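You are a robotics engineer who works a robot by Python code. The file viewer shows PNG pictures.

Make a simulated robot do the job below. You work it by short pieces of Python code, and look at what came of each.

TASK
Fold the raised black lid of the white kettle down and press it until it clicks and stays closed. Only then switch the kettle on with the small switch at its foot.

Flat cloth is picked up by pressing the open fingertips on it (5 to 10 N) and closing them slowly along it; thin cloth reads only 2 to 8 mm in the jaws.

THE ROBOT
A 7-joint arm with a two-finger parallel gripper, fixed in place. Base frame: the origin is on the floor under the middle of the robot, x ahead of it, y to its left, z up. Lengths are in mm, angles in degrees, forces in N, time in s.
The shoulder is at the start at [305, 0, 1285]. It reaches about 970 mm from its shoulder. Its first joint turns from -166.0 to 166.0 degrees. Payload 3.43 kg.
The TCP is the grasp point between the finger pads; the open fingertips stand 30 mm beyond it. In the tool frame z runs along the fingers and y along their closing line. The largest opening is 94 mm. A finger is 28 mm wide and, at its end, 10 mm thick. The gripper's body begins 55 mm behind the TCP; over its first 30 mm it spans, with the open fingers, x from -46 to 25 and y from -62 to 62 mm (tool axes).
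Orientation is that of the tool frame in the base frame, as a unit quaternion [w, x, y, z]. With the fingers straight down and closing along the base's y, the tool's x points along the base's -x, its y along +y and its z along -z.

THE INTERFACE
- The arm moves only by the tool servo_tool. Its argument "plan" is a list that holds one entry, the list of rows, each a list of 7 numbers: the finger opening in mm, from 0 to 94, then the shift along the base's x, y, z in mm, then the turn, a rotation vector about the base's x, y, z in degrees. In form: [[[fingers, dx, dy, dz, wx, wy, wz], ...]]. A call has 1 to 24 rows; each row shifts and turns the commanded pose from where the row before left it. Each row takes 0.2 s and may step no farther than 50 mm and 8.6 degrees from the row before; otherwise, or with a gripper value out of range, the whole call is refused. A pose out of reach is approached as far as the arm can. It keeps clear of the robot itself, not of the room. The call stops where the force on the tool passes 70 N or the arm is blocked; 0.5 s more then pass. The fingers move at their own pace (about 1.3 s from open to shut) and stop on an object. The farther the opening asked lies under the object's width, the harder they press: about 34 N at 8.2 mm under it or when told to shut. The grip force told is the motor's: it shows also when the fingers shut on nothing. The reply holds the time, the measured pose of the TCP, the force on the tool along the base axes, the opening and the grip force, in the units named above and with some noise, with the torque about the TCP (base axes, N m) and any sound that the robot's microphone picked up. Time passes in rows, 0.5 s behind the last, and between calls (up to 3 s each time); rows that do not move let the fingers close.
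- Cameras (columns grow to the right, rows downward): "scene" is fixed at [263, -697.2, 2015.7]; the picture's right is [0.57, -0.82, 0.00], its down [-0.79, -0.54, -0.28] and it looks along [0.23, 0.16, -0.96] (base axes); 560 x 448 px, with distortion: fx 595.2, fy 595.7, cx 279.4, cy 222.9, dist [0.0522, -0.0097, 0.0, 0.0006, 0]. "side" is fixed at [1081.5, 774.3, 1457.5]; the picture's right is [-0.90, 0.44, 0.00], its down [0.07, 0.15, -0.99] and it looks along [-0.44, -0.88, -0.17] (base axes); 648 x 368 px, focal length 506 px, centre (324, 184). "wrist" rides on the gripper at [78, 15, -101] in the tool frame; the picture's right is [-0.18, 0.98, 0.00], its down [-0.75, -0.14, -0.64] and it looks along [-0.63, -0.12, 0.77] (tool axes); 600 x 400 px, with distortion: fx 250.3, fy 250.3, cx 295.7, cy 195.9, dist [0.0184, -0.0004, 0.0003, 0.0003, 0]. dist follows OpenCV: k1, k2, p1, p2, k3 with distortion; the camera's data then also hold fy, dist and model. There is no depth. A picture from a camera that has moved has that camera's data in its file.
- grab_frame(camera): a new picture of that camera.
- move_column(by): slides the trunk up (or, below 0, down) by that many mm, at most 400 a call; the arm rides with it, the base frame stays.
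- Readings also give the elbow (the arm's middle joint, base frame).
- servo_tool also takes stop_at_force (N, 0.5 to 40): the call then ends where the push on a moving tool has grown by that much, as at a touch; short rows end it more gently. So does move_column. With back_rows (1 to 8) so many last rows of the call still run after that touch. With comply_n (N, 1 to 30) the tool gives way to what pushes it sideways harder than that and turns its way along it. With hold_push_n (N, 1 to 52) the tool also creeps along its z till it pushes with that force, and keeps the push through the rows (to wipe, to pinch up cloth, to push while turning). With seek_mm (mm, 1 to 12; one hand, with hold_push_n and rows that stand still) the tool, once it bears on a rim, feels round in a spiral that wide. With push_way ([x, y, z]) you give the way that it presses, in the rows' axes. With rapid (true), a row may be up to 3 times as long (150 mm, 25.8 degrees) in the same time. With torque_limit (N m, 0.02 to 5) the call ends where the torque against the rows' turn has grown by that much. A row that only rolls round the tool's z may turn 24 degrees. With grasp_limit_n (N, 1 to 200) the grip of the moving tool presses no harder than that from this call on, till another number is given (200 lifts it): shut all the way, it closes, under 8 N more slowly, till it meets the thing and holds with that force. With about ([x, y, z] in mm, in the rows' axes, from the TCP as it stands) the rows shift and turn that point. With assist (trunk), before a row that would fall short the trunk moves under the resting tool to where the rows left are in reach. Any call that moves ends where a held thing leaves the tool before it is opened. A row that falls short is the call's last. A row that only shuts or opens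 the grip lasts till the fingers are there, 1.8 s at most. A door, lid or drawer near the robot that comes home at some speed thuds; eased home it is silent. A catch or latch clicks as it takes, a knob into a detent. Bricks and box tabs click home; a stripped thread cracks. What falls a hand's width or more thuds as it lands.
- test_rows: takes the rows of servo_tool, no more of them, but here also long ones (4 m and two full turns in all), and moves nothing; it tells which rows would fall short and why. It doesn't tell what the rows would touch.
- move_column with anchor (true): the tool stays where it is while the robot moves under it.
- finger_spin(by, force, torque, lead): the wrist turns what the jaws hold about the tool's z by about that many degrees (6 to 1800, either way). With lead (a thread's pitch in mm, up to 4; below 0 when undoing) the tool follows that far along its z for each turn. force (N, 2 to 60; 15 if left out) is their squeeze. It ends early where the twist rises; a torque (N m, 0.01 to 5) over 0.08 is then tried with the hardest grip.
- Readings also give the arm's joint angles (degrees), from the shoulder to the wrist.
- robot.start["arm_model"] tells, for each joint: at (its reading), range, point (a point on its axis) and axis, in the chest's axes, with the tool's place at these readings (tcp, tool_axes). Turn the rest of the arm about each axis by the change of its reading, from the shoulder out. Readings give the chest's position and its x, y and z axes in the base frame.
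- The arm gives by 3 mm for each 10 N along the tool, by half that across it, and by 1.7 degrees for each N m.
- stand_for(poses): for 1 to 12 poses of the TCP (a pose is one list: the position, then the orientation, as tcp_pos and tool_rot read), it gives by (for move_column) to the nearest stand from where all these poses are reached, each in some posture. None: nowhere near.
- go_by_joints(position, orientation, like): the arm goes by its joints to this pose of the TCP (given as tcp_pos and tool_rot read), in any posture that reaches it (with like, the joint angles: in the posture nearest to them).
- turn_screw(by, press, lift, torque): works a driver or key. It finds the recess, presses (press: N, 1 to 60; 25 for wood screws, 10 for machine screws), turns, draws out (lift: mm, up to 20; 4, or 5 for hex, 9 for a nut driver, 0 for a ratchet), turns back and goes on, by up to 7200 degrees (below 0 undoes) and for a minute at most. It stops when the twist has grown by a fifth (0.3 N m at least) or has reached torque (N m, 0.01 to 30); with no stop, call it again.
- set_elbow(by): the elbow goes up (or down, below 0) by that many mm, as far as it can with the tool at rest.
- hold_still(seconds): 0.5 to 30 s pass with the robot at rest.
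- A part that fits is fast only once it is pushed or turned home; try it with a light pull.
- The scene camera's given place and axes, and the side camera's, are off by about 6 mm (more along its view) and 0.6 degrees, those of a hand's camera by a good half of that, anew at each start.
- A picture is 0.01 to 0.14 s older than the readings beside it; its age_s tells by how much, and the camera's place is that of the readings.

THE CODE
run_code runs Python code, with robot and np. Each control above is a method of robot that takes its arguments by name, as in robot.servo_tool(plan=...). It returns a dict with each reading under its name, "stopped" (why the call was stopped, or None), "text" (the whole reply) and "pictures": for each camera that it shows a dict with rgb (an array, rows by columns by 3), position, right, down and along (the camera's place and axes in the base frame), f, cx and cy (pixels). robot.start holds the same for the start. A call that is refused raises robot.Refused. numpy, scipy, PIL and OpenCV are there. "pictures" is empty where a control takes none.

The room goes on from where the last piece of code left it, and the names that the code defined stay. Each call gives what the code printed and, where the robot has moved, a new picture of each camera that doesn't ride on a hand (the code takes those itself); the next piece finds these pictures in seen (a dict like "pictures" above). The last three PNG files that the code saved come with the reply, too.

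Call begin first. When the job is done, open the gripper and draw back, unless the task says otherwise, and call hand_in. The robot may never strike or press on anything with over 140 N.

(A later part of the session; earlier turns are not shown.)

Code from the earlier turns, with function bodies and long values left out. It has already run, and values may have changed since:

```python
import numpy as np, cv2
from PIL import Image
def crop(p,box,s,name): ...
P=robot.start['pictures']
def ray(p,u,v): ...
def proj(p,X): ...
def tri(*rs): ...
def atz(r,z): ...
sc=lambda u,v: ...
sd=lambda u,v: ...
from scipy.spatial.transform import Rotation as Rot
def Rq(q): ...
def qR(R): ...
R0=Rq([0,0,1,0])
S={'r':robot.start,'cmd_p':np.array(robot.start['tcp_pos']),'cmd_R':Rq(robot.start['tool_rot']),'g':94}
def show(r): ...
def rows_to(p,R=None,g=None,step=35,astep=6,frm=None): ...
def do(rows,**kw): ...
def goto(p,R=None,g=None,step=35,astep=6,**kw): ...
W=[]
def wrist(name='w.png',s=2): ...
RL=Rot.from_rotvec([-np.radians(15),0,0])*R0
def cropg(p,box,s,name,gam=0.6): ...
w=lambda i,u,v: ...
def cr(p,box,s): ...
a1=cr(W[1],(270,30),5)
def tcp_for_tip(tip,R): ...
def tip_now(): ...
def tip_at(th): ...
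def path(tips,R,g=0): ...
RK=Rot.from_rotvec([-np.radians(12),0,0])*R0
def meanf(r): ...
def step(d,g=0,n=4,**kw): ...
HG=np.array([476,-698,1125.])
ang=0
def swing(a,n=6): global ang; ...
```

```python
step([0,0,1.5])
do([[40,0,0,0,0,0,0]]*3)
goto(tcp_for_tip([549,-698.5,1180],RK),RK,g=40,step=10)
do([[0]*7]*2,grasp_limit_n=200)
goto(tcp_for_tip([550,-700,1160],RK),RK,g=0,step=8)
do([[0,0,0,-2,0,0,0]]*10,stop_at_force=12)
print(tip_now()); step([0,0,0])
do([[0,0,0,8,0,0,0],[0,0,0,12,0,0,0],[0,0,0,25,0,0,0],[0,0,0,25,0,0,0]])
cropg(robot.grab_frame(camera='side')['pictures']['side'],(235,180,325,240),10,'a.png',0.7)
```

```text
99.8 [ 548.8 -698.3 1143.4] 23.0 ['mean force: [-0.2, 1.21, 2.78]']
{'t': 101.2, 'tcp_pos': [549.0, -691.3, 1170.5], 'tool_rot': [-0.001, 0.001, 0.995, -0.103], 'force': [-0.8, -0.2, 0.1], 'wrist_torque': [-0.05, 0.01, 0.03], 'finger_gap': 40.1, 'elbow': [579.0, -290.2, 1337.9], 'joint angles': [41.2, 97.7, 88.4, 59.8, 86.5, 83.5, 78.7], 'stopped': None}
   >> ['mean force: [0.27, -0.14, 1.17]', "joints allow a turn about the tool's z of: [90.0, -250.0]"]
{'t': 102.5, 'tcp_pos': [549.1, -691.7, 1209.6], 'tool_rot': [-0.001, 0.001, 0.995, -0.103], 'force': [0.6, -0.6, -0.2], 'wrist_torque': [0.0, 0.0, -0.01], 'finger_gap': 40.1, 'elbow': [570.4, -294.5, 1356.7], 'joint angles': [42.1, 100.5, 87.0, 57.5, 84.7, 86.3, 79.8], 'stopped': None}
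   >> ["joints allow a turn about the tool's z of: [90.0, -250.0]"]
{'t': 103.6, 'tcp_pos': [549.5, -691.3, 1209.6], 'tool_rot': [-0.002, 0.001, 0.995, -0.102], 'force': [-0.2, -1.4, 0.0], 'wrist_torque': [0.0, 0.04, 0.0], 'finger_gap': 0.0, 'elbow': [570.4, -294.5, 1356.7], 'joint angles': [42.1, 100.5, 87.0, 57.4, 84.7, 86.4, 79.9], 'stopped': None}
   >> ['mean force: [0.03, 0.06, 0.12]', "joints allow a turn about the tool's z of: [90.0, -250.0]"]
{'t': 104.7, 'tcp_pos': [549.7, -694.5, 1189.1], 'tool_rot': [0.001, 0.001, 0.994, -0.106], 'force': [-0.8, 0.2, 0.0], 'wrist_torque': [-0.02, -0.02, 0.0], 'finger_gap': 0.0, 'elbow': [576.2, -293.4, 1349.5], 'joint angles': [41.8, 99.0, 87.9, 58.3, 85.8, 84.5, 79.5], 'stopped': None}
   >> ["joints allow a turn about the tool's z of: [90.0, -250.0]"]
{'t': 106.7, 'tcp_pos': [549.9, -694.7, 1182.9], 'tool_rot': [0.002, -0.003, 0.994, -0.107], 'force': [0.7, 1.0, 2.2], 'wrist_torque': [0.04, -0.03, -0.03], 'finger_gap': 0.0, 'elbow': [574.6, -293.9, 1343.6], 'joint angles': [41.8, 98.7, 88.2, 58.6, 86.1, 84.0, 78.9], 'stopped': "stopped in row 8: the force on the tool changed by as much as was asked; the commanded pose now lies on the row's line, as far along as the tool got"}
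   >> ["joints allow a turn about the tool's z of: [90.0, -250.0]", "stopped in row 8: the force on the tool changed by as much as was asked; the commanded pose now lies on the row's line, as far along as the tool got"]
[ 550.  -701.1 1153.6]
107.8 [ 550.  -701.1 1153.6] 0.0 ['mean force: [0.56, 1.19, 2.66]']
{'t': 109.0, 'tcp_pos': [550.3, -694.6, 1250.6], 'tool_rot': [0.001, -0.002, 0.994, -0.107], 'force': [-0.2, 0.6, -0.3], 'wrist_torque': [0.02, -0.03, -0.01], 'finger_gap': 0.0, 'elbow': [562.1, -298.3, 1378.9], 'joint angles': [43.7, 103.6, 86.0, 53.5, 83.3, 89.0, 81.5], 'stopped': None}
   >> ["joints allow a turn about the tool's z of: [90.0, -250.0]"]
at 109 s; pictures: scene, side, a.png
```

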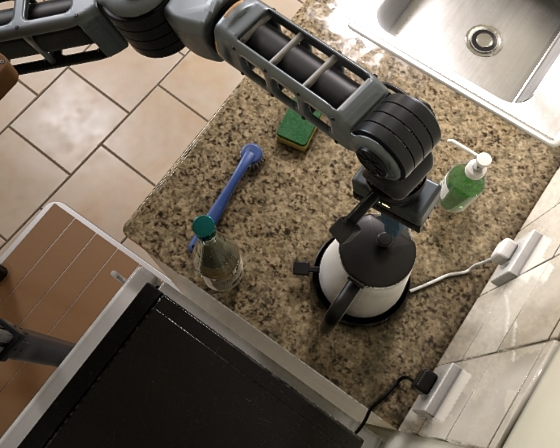

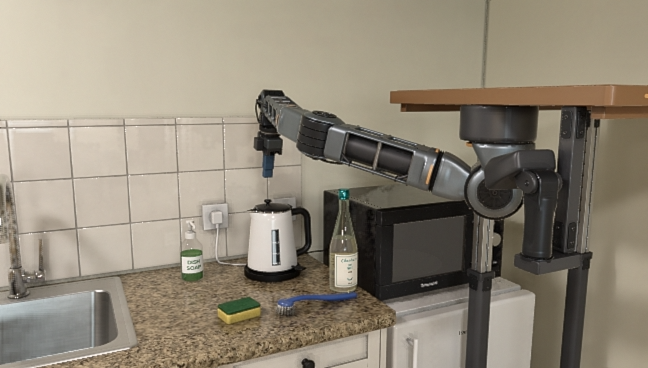

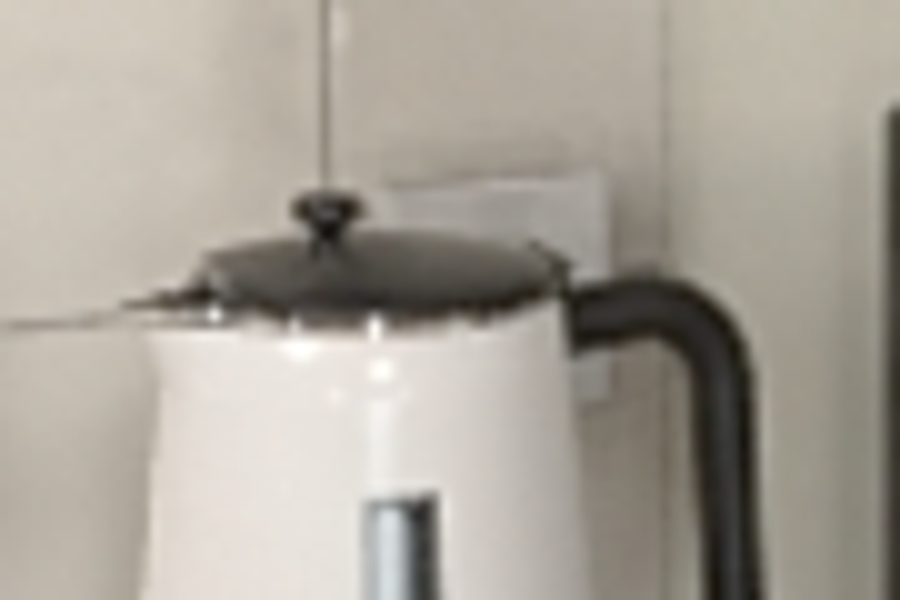

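```python
print('switch',tri(a1(708,266),w(4,702,139),w(5,793,154),w(6,803,35),w(10,706,27)))
print('bottle',tri(w(4,1025,55),w(0,1030,512)), atz(ray(P['scene'],204,226),1208), atz(ray(P['scene'],222,270),905))
def box(x,y,z,n=7):
    return np.array(np.meshgrid(np.linspace(*x,n),np.linspace(*y,n),np.linspace(*z,n))).reshape(3,-1).T
def cyl(r,z,n=16):
    return np.array([[r*np.cos(a),r*np.sin(a),zz] for a in np.linspace(0,6.283,n) for zz in np.linspace(*z,6)])
G={'fing':box((-14,14),(-20,20),(-55,10)),'body':box((-46,30),(-64,64),(-130,-55)),'cam':box((55,103),(-10,40),(-130,-80)),'wrist':cyl(62,(-260,-150))}
def clear(tcp,R):
    out={}
    for k,g in G.items():
        X=R.apply(g)+tcp
        rk=np.interp(X[:,2],[900,935,940,1119,1135],[88,88,80,64,60])
        dk=np.hypot(np.maximum(np.hypot(X[:,0]-538,X[:,1]+698)-rk,0),np.maximum(X[:,2]-1150,0))
        rb=np.interp(X[:,2],[900,1050,1160,1215],[41,41,16,16])
        db=np.hypot(np.maximum(np.hypot(X[:,0]-394,X[:,1]+478)-rb,0),np.maximum(X[:,2]-1215,0))
        out[k]=(int(dk.min()),int(db.min()))
    return out
def Rsw(lean,az,yaw):
    a=np.radians(az); ax=np.array([-np.sin(a),np.cos(a),0])
    return Rot.from_rotvec(ax*np.radians(lean))*Rot.from_rotvec([0,0,np.radians(yaw)])*R0
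res=[]
for lean in (25,30,35,40):
  for az in (50,60,70):
    for yaw in (20,30,40,50,60):
        R=Rsw(lean,az,yaw); c=clear(tcp_for_tip([476,-601,945],R),R)
        m=min(min(v) for k,v in c.items() if k!='fing'); res.append((m,lean,az,yaw,c))
for l in (25,30,35,40):
    for r_ in sorted([x for x in res if x[1]==l],key=lambda x:-x[0])[:3]: print(r_)
```

```text
switch (array([ 479.9, -600.3,  947.6]), [0.8, 0.3, 0.9, 0.2, 0.2])
bottle (array([ 395.9, -473.8, 1212.5]), [1.7, 1.7]) [ 392.6 -479.4 1208. ] [ 390.7 -477.4  905. ]
(8, 25, 70, 20, {'fing': (21, 64), 'body': (8, 14), 'cam': (79, 20), 'wrist': (54, 29)})
(7, 25, 70, 30, {'fing': (23, 66), 'body': (7, 13), 'cam': (70, 32), 'wrist': (53, 31)})
(5, 25, 70, 60, {'fing': (19, 67), 'body': (5, 19), 'cam': (35, 66), 'wrist': (53, 30)})
(13, 30, 70, 60, {'fing': (21, 65), 'body': (13, 17), 'cam': (39, 57), 'wrist': (66, 29)})
(10, 30, 70, 30, {'fing': (24, 63), 'body': (13, 10), 'cam': (76, 23), 'wrist': (66, 27)})
(10, 30, 70, 40, {'fing': (24, 64), 'body': (10, 11), 'cam': (67, 34), 'wrist': (67, 29)})
(14, 35, 60, 60, {'fing': (20, 71), 'body': (14, 27), 'cam': (31, 65), 'wrist': (70, 47)})
(14, 35, 70, 60, {'fing': (22, 63), 'body': (20, 14), 'cam': (44, 49), 'wrist': (79, 28)})
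(12, 35, 70, 50, {'fing': (24, 64), 'body': (17, 12), 'cam': (61, 38), 'wrist': (79, 28)})
(20, 40, 60, 60, {'fing': (21, 71), 'body': (20, 27), 'cam': (36, 61), 'wrist': (83, 50)})
(17, 40, 60, 30, {'fing': (24, 67), 'body': (17, 21), 'cam': (77, 22), 'wrist': (81, 50)})
(17, 40, 60, 50, {'fing': (22, 70), 'body': (17, 23), 'cam': (52, 50), 'wrist': (81, 51)})
at 109 s; pictures: none, as the robot has not moved
```

```python
for l,az,yaw in ((45,60,60),(45,60,55),(45,55,55),(45,58,50),(48,58,55)):
    R=Rsw(l,az,yaw); tip=np.array([479,-598,947.])+12*R.apply([1,0,0])
    print(l,az,yaw,clear(tcp_for_tip(tip,R),R))
RW=Rsw(45,60,55); zt=RW.apply([0,0,1]); xt=RW.apply([1,0,0])
tip0=np.array([479,-598,947.])+12*xt
for back,up in ((140,30),(100,25),(60,25),(30,25),(0,25),(0,0),(0,-15)):
    p=tcp_for_tip(tip0-back*zt+[0,0,up],RW); print(back,up,p.round(),clear(p,RW))
pA=tcp_for_tip(tip0-120*zt+[0,0,30],RW)
goto([590,-540,1250],RK,g=60)
Rm=Rsw(30,65,30)
goto([590,-510,1170],Rm)
goto(pA,RW); wrist('w1.png')
```

```text
45 60 60 {'fing': (20, 72), 'body': (23, 28), 'cam': (40, 62), 'wrist': (91, 56)}
45 60 55 {'fing': (21, 71), 'body': (22, 25), 'cam': (49, 55), 'wrist': (91, 55)}
45 55 55 {'fing': (19, 77), 'body': (17, 33), 'cam': (40, 64), 'wrist': (85, 66)}
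45 58 50 {'fing': (22, 71), 'body': (19, 25), 'cam': (54, 52), 'wrist': (88, 59)}
48 58 55 {'fing': (21, 73), 'body': (24, 28), 'cam': (49, 57), 'wrist': (96, 62)}
140 30 [ 534. -501. 1106.] {'fing': (107, 88), 'body': (128, 81), 'cam': (149, 77), 'wrist': (212, 140)}
100 25 [ 520. -525. 1072.] {'fing': (80, 75), 'body': (99, 56), 'cam': (112, 68), 'wrist': (173, 115)}
60 25 [ 506. -550. 1044.] {'fing': (55, 71), 'body': (67, 38), 'cam': (82, 67), 'wrist': (139, 94)}
30 25 [ 495. -568. 1023.] {'fing': (38, 71), 'body': (45, 30), 'cam': (65, 62), 'wrist': (116, 78)}
0 25 [ 484. -586. 1002.] {'fing': (24, 71), 'body': (24, 27), 'cam': (53, 61), 'wrist': (95, 60)}
0 0 [ 484. -586.  977.] {'fing': (21, 71), 'body': (22, 25), 'cam': (49, 55), 'wrist': (91, 55)}
0 -15 [ 484. -586.  962.] {'fing': (20, 71), 'body': (20, 25), 'cam': (47, 52), 'wrist': (90, 51)}
{'t': 111.0, 'tcp_pos': [589.4, -538.5, 1252.2], 'tool_rot': [0.0, -0.003, 0.995, -0.105], 'force': [1.0, 1.2, 0.1], 'wrist_torque': [0.05, -0.02, 0.02], 'finger_gap': 59.6, 'elbow': [667.3, -150.5, 1387.7], 'joint angles': [17.1, 104.4, 80.6, 89.5, 79.5, 87.8, 71.1], 'stopped': None}
   >> ["joints allow a turn about the tool's z of: [100.0, -210.0]"]
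{'t': 113.0, 'tcp_pos': [589.2, -510.8, 1171.1], 'tool_rot': [-0.165, -0.247, 0.933, -0.2], 'force': [-0.8, 0.4, 0.1], 'wrist_torque': [0.0, 0.02, -0.03], 'finger_gap': 59.6, 'elbow': [705.4, -70.9, 1293.0], 'joint angles': [4.5, 90.7, 80.8, 103.4, 83.6, 68.9, 42.6], 'stopped': None}
   >> ["joints allow a turn about the tool's z of: [130.0, -220.0]"]
{'t': 115.3, 'tcp_pos': [528.6, -515.2, 1092.0], 'tool_rot': [-0.322, -0.425, 0.821, -0.204], 'force': [0.0, -0.3, -0.3], 'wrist_torque': [-0.01, 0.01, -0.05], 'finger_gap': 59.6, 'elbow': [697.6, -49.0, 1190.7], 'joint angles': [1.1, 76.8, 85.8, 112.3, 93.7, 54.3, 14.9], 'stopped': None}
   >> ["joints allow a turn about the tool's z of: [150.0, -190.0]"]
wrist idx 17
at 115 s; pictures: scene, side, w1.png
```

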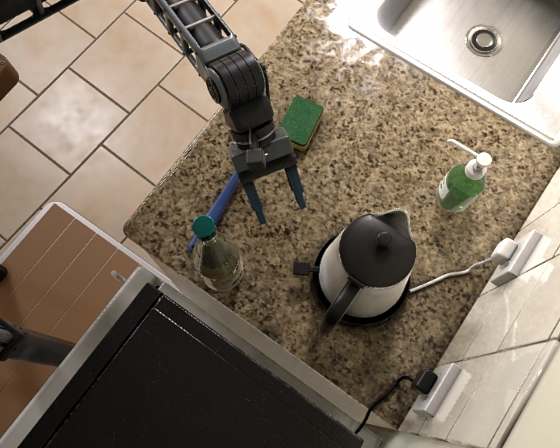

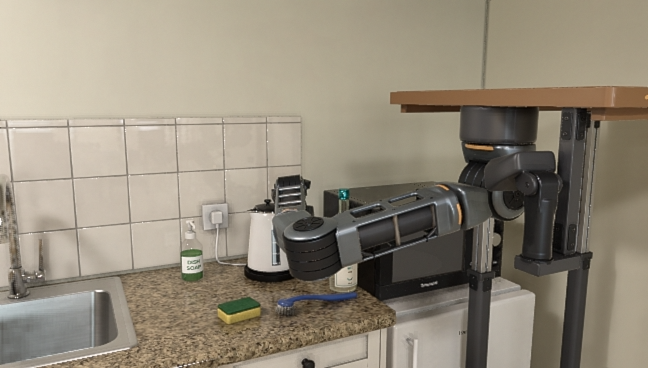

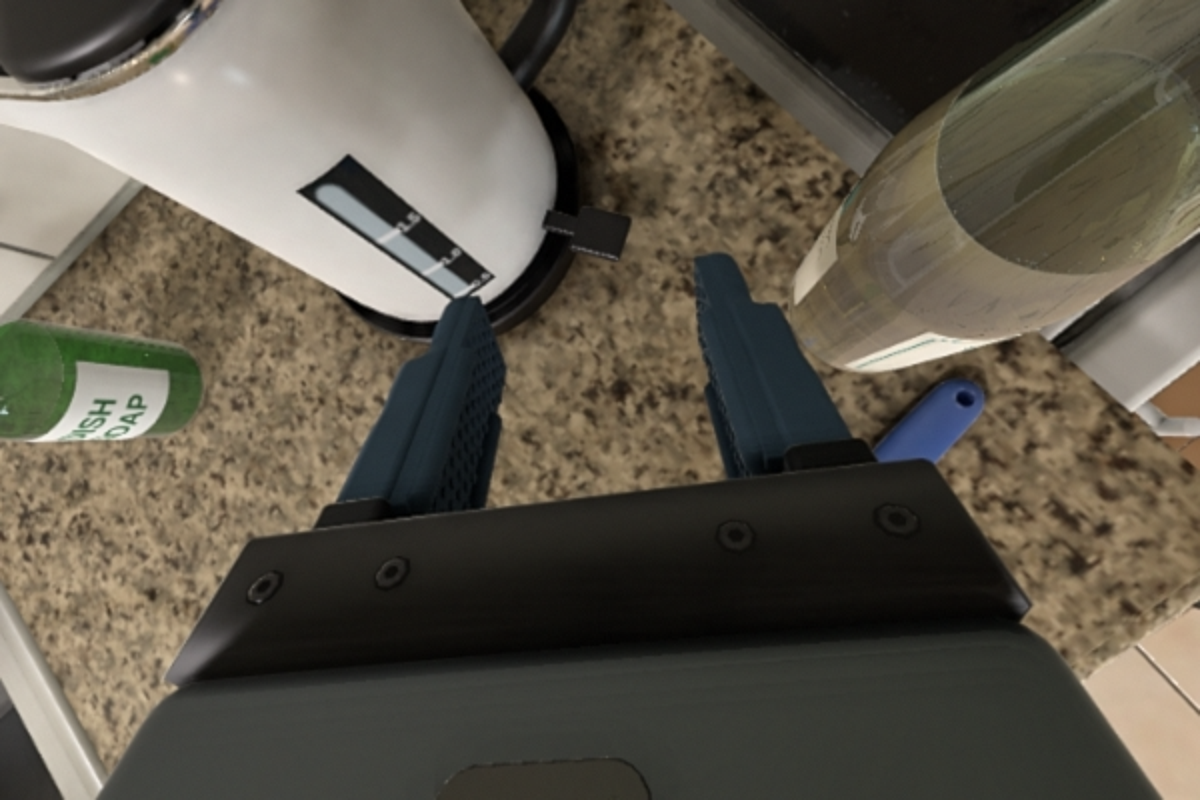

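```python
goto(tcp_for_tip(tip0-50*zt+[0,0,25],RW),RW,g=44,step=10,stop_at_force=4); wrist('w1.png')
print(tri(w(17,602,231),w(5,793,154),w(6,803,35),w(10,706,27)))
cropg(W[-1],(240,90,360,180),8,'a.png')
cropg(W[17],(240,70,360,160),8,'b.png')
```

```text
{'t': 118.7, 'tcp_pos': [500.5, -554.9, 1034.7], 'tool_rot': [-0.324, -0.429, 0.818, -0.205], 'force': [0.4, -0.1, -0.1], 'wrist_torque': [0.03, -0.04, -0.03], 'finger_gap': 43.8, 'elbow': [682.0, -87.7, 1161.7], 'joint angles': [7.3, 72.9, 90.1, 107.4, 100.9, 50.3, 12.5], 'stopped': None}
   >> ["joints allow a turn about the tool's z of: [160.0, -200.0]"]
wrist idx 18
(array([ 479.5, -600.7,  948.7]), [0.3, 0.7, 0.4, 0.5])
at 119 s; pictures: scene, side, w1.png, a.png, b.png
```

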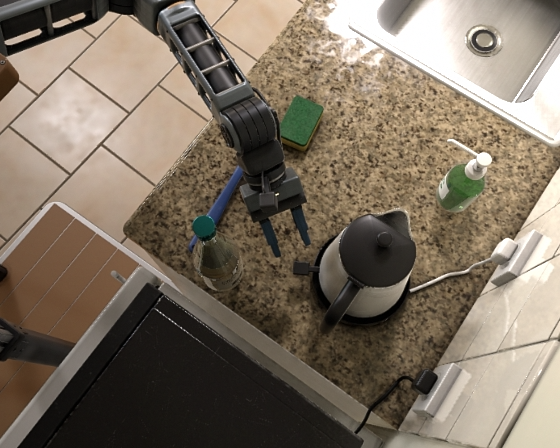

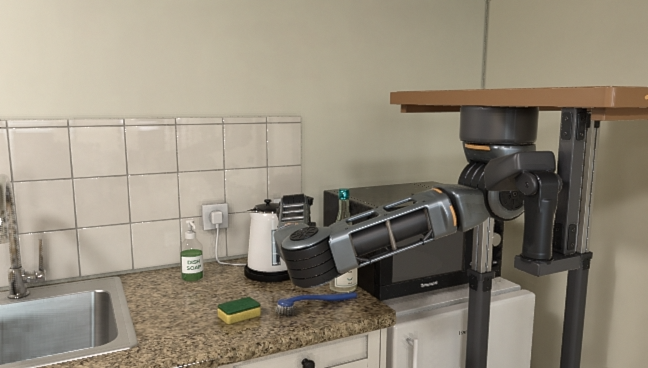

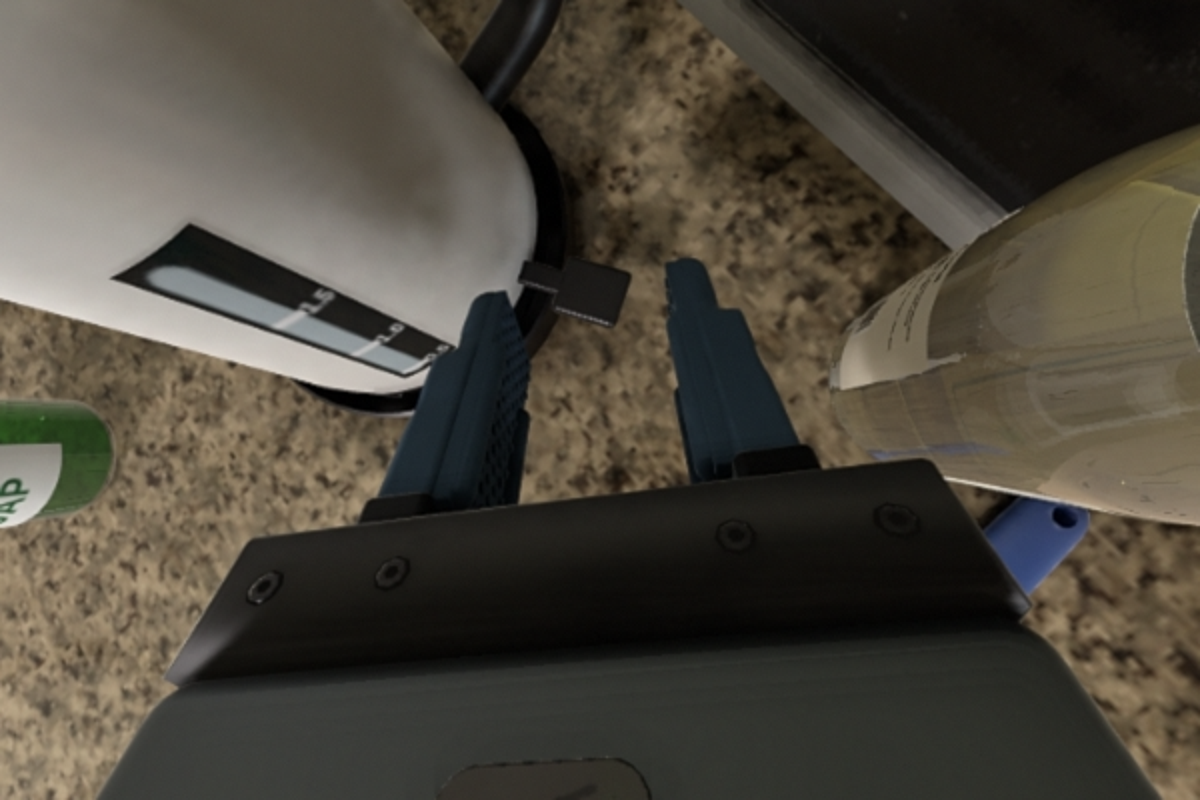

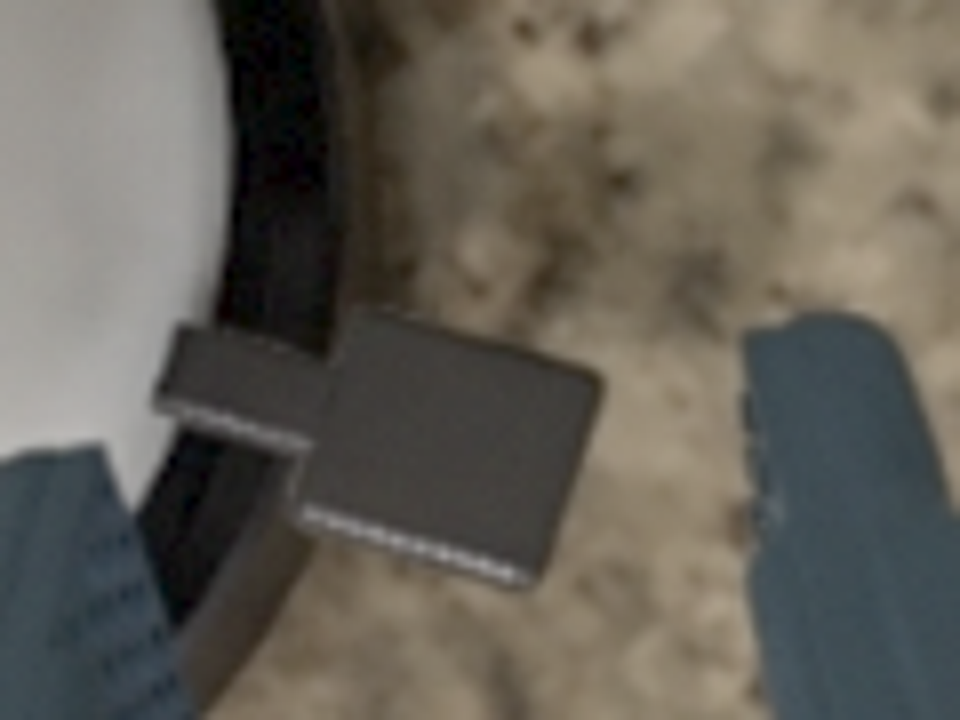

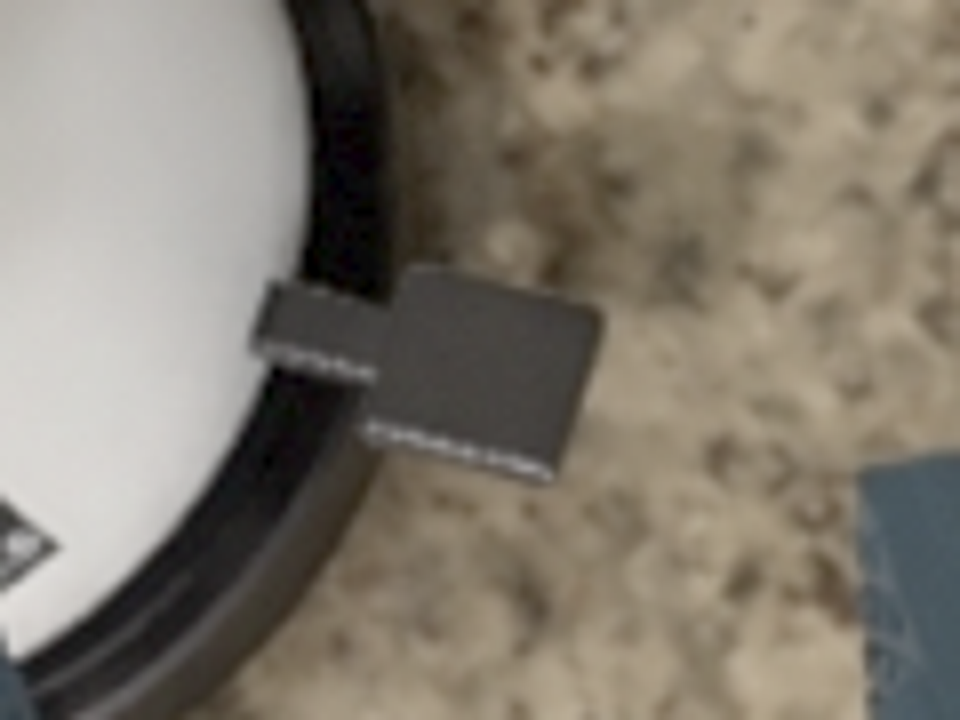

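```python
sw_before=W[18]; scene_before=seen['scene']
print(tri(cr(W[18],(240,90),8)(452,445),w(17,602,231),w(5,793,154),w(10,706,27)))
tip0=np.array([478.5,-599,949.])+12*xt
do([[0]*7]*2)
goto(tcp_for_tip(tip0+[0,0,15],RW),RW,g=0,step=8,stop_at_force=4)
print(tip_now(),tip_now()-12*xt); wrist('w1.png')
```

```text
(array([ 479.3, -600.6,  948.1]), [0.6, 0.6, 0.4, 0.6])
{'t': 120.0, 'tcp_pos': [500.4, -554.3, 1034.1], 'tool_rot': [-0.325, -0.427, 0.818, -0.205], 'force': [-0.1, 0.4, 0.2], 'wrist_torque': [-0.03, -0.05, 0.0], 'finger_gap': 0.1, 'elbow': [682.0, -87.7, 1161.7], 'joint angles': [7.2, 72.8, 90.1, 107.4, 100.9, 50.2, 12.7], 'stopped': None}
   >> ['mean force: [0.07, 0.16, 0.27]', "joints allow a turn about the tool's z of: [160.0, -200.0]"]
{'t': 122.6, 'tcp_pos': [484.6, -588.3, 993.8], 'tool_rot': [-0.323, -0.429, 0.818, -0.206], 'force': [-0.3, 0.7, -0.3], 'wrist_torque': [-0.01, 0.02, -0.02], 'finger_gap': 0.1, 'elbow': [666.6, -118.5, 1140.4], 'joint angles': [12.4, 70.0, 91.8, 101.2, 103.9, 47.4, 13.4], 'stopped': None}
   >> ["joints allow a turn about the tool's z of: [160.0, -200.0]"]
[ 474.  -606.7  972.6] [ 479.13224521 -599.90242837  964.14700768]
wrist idx 19
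at 123 s; pictures: scene, side, w1.png
```

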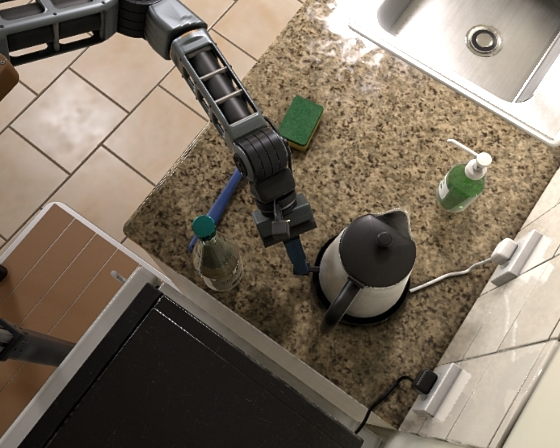

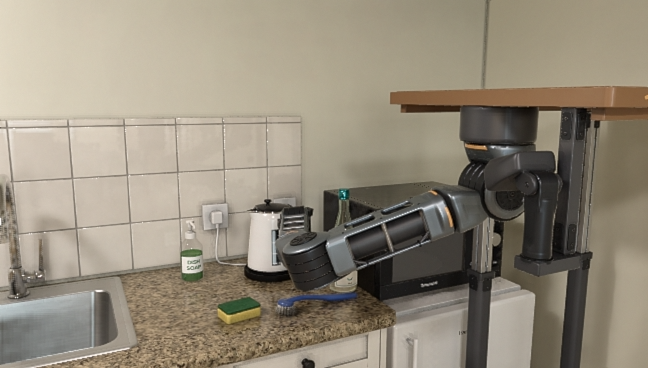

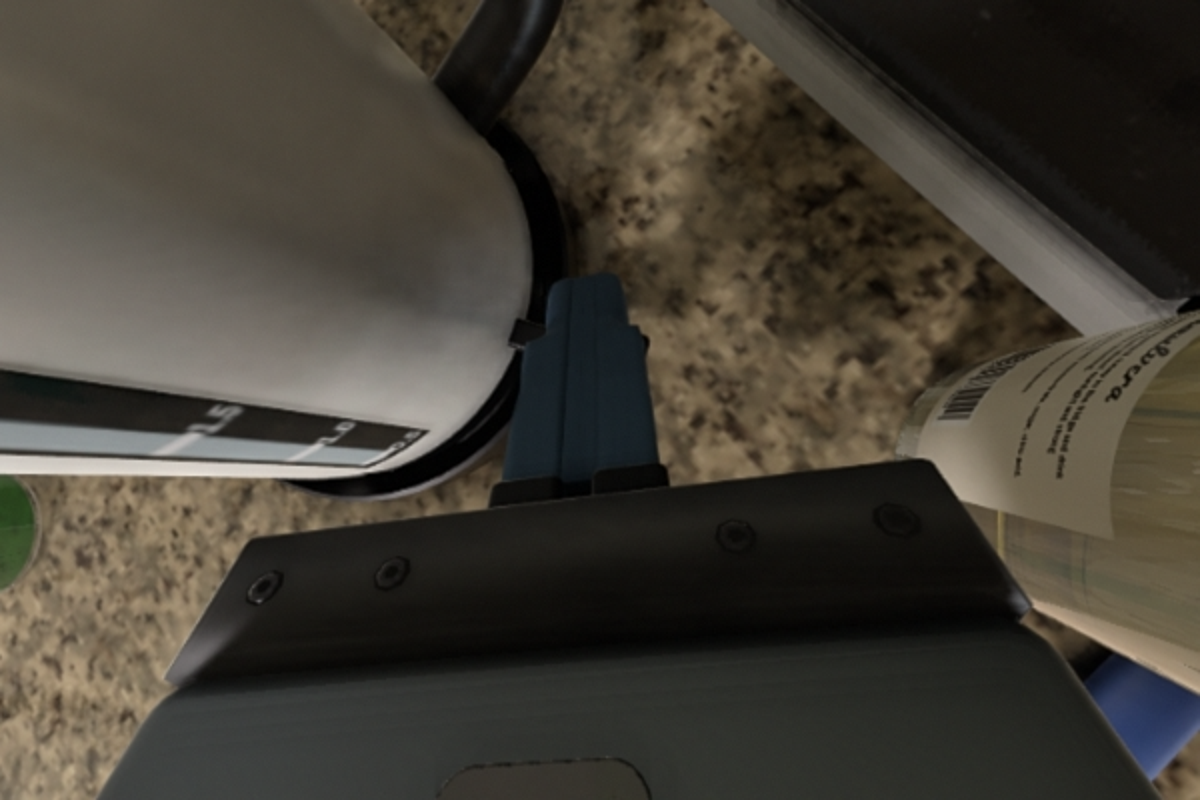

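```python
do([[0,-0.3,0.4,-3,0,0,0]]*3,stop_at_force=3)
for i in range(18):
    r=step([0,0,-1.5],n=3)
    if 'heard' in r['text'] or np.linalg.norm(meanf(r))>10: break
print(tip_now()-12*xt); wrist('w1.png')
```

```text
{'t': 123.7, 'tcp_pos': [484.9, -587.8, 985.8], 'tool_rot': [-0.324, -0.428, 0.818, -0.206], 'force': [0.2, 0.1, 0.0], 'wrist_torque': [0.01, -0.01, 0.01], 'finger_gap': 0.1, 'elbow': [661.3, -117.4, 1135.7], 'joint angles': [12.3, 69.3, 92.4, 101.0, 104.6, 46.8, 13.7], 'stopped': None}
   >> ["joints allow a turn about the tool's z of: [160.0, -200.0]"]
124.6 [ 473.4 -606.9  962.2] 0.1 ['mean force: [-0.02, -0.06, 0.36]']
125.5 [ 472.1 -604.9  960.3] 0.1 ['mean force: [0.09, -0.12, 0.31]']
126.4 [ 473.1 -604.8  959. ] 0.1 ['mean force: [-0.8, -0.34, 1.23]']
127.3 [ 473.4 -605.2  958. ] 0.1 ['mean force: [0.46, 0.25, 0.9]']
128.2 [ 472.  -605.2  956.6] 0.1 ['mean force: [0.46, 0.11, 0.6]']
129.1 [ 473.6 -605.4  953.8] 0.1 ['mean force: [-0.29, 0.33, -0.23]', 'heard: click']
[ 478.73224521 -598.60242837  945.34700768]
wrist idx 20
at 129 s; pictures: scene, side, w1.png
```

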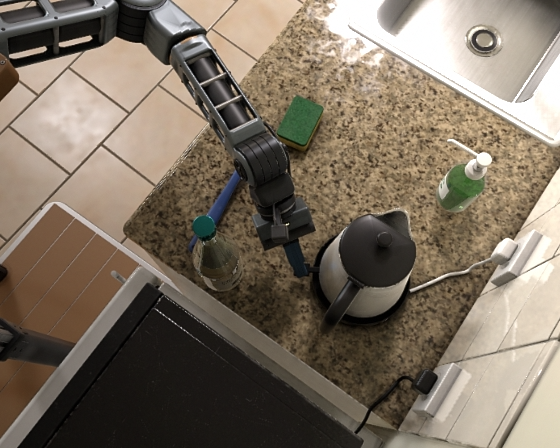

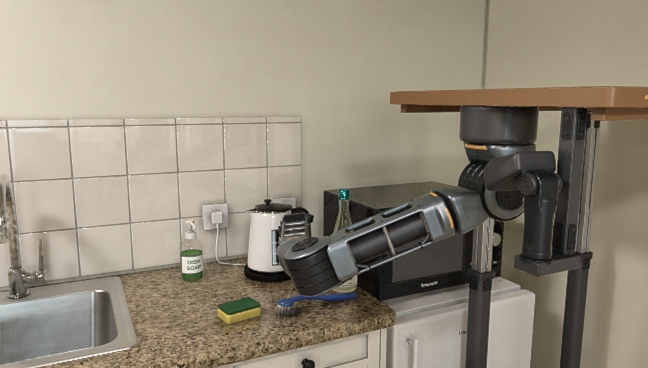

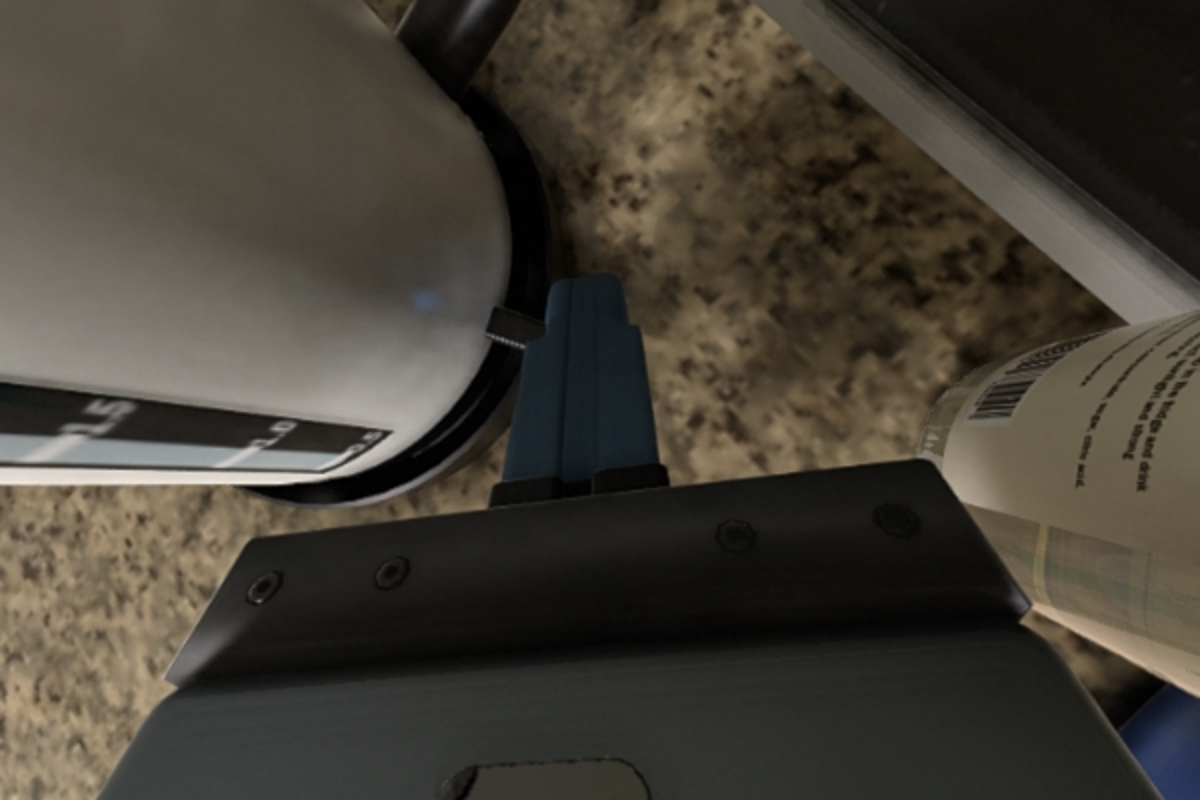

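```python
goto(tcp_for_tip(tip0+[0,0,18],RW),RW,g=0,step=8)
goto(tcp_for_tip(tip0-50*zt+[0,0,25],RW),RW,g=0,step=15)
do([[44,0,0,0,0,0,0]]*2); wrist('w1.png')
cropg(W[-1],(200,90,360,210),6,'a.png')
cropg(W[18],(200,90,360,210),6,'b.png')
```

```text
{'t': 130.2, 'tcp_pos': [483.0, -586.0, 997.9], 'tool_rot': [-0.321, -0.429, 0.819, -0.205], 'force': [-0.6, 0.5, 0.1], 'wrist_torque': [-0.01, -0.02, 0.01], 'finger_gap': 0.1, 'elbow': [665.7, -119.3, 1143.0], 'joint angles': [12.5, 70.5, 91.8, 102.0, 104.3, 47.9, 12.4], 'stopped': None}
   >> ["joints allow a turn about the tool's z of: [160.0, -200.0]"]
{'t': 131.4, 'tcp_pos': [501.7, -557.5, 1038.8], 'tool_rot': [-0.32, -0.423, 0.822, -0.207], 'force': [-0.8, -0.6, 0.6], 'wrist_torque': [0.03, -0.01, 0.04], 'finger_gap': 0.1, 'elbow': [683.3, -90.6, 1162.1], 'joint angles': [7.7, 73.4, 89.7, 106.9, 100.5, 50.4, 13.4], 'stopped': None}
   >> ["joints allow a turn about the tool's z of: [160.0, -200.0]"]
{'t': 132.5, 'tcp_pos': [502.0, -557.3, 1038.8], 'tool_rot': [-0.322, -0.424, 0.821, -0.207], 'force': [0.6, -0.3, -0.1], 'wrist_torque': [0.0, -0.03, 0.0], 'finger_gap': 44.3, 'elbow': [683.3, -90.6, 1162.1], 'joint angles': [7.7, 73.4, 89.6, 106.8, 100.2, 50.5, 13.5], 'stopped': None}
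   >> ['mean force: [-0.19, 0.15, -0.12]', "joints allow a turn about the tool's z of: [160.0, -200.0]"]
wrist idx 21
at 133 s; pictures: scene, side, w1.png, a.png, b.png
```

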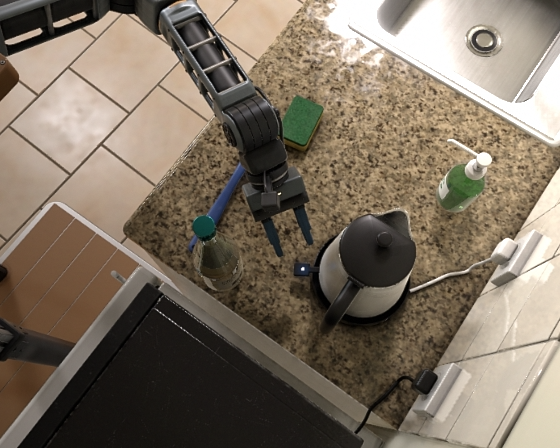

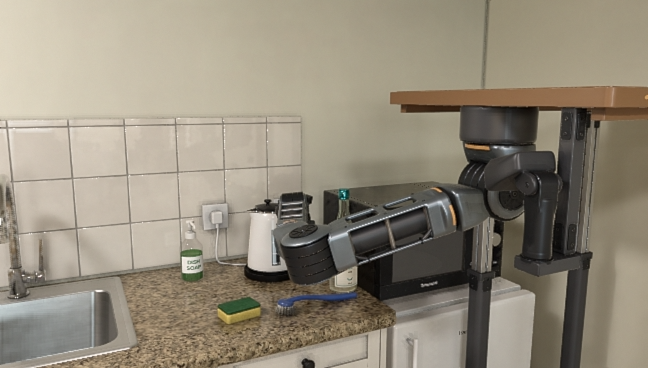

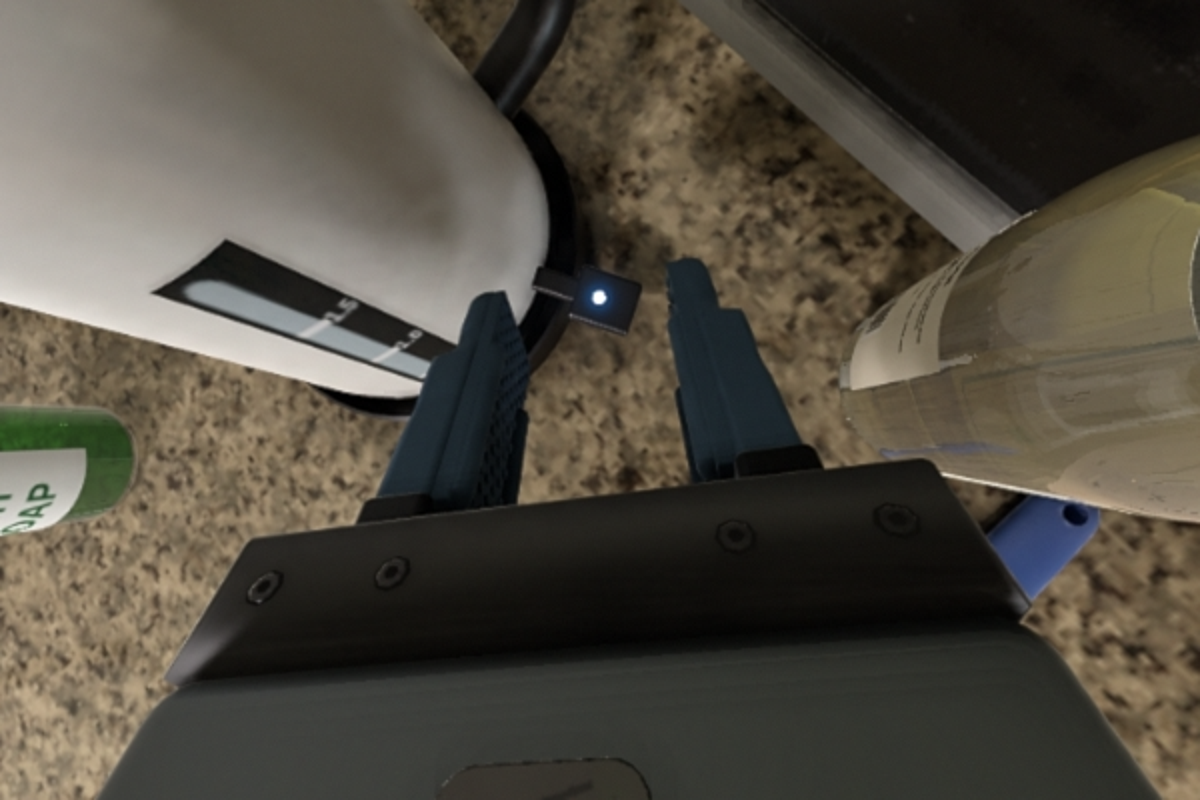

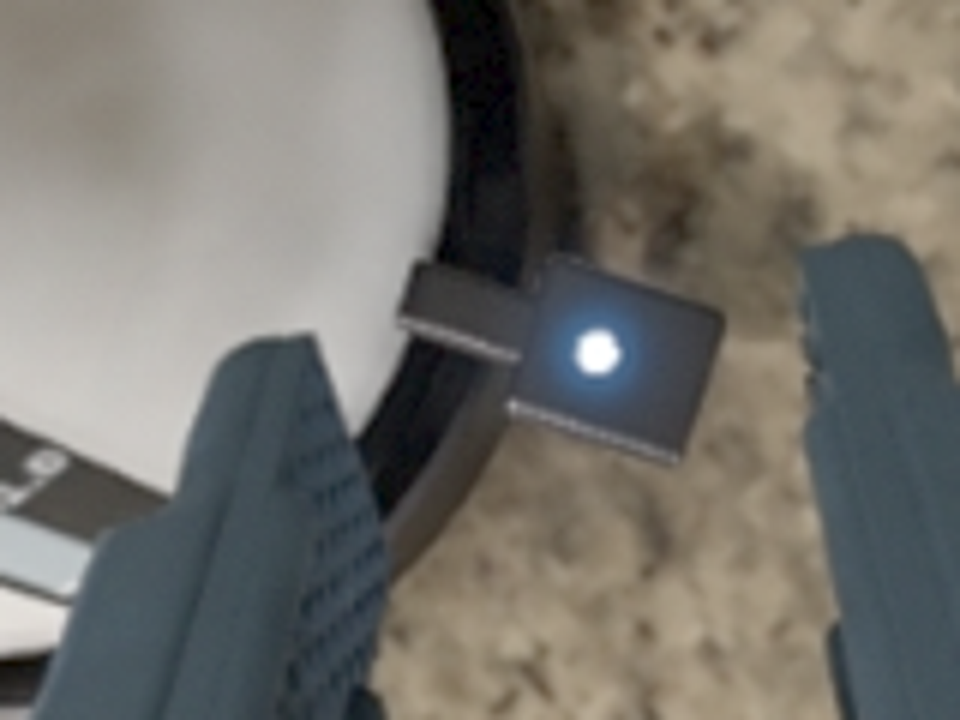

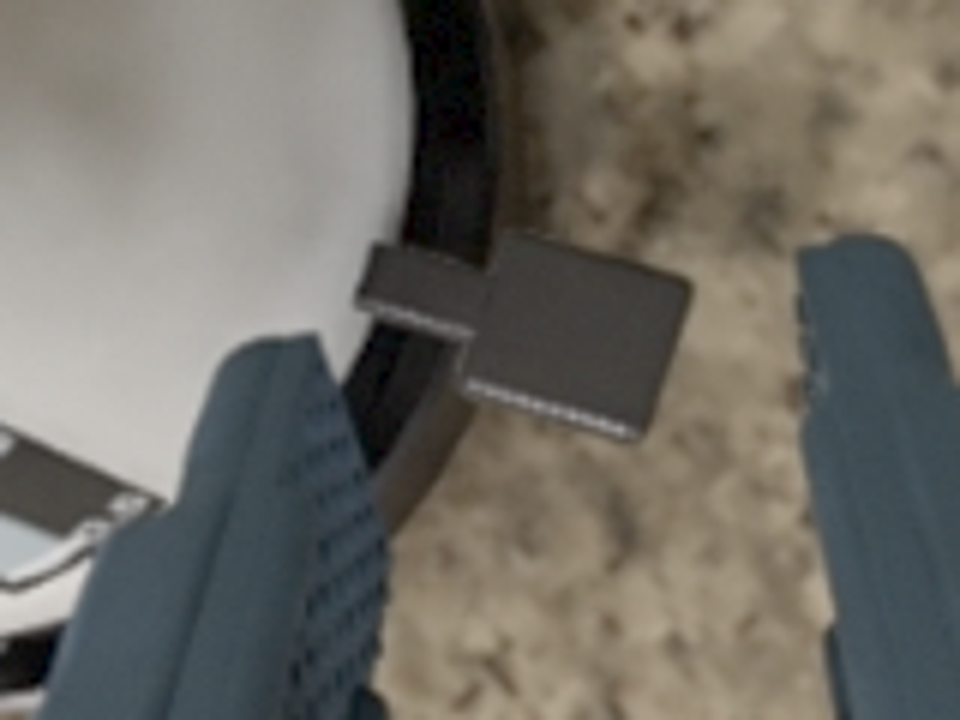

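```python
goto(pA,RW,g=44,step=20)
goto([590,-500,1180],Rm,g=94)
goto([600,-470,1300],RL,g=94)
r=robot.hold_still(seconds=3); show(r)
s1=robot.grab_frame(camera='scene')['pictures']['scene']; s2=robot.grab_frame(camera='side')['pictures']['side']
crop(s1,(270,180,450,360),5,'a.png'); crop(s2,(220,160,380,300),6,'b.png')
Image.fromarray(((s1['rgb'].astype(int)+P['scene']['rgb'])//2).astype(np.uint8)).resize((1120,896),Image.BICUBIC).save('c.png')
```

```text
{'t': 133.8, 'tcp_pos': [526.9, -512.6, 1091.5], 'tool_rot': [-0.323, -0.426, 0.82, -0.205], 'force': [0.7, 0.0, -0.1], 'wrist_torque': [0.02, 0.04, 0.01], 'finger_gap': 44.3, 'elbow': [697.5, -47.6, 1192.8], 'joint angles': [1.0, 77.2, 86.0, 112.8, 93.8, 54.3, 14.3], 'stopped': None}
   >> ["joints allow a turn about the tool's z of: [150.0, -190.0]"]
{'t': 135.3, 'tcp_pos': [591.3, -500.2, 1181.3], 'tool_rot': [-0.164, -0.252, 0.933, -0.199], 'force': [-1.3, -0.1, 0.4], 'wrist_torque': [0.0, 0.01, 0.03], 'finger_gap': 94.0, 'elbow': [707.7, -59.8, 1298.1], 'joint angles': [3.2, 91.7, 79.6, 104.5, 82.4, 69.8, 42.0], 'stopped': None}
   >> ["joints allow a turn about the tool's z of: [130.0, -220.0]"]
{'t': 137.2, 'tcp_pos': [600.9, -470.0, 1301.2], 'tool_rot': [-0.002, 0.002, 0.991, -0.13], 'force': [-0.6, 0.4, 0.7], 'wrist_torque': [-0.01, 0.0, -0.01], 'finger_gap': 94.0, 'elbow': [682.0, -79.3, 1408.9], 'joint angles': [6.3, 106.9, 73.5, 98.8, 75.2, 88.7, 70.9], 'stopped': None}
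   >> ["joints allow a turn about the tool's z of: [100.0, -130.0]"]
{'t': 140.2, 'tcp_pos': [600.7, -470.2, 1301.2], 'tool_rot': [-0.002, 0.001, 0.991, -0.131], 'force': [-0.8, -0.2, 0.9], 'wrist_torque': [0.04, 0.01, -0.01], 'finger_gap': 94.0, 'elbow': [682.0, -79.3, 1408.9], 'joint angles': [6.3, 106.9, 73.5, 98.8, 75.2, 88.7, 70.7], 'stopped': None}
   >> ['mean force: [0.13, -0.13, -0.02]']
at 140 s; pictures: scene, side, a.png, b.png, c.png
```

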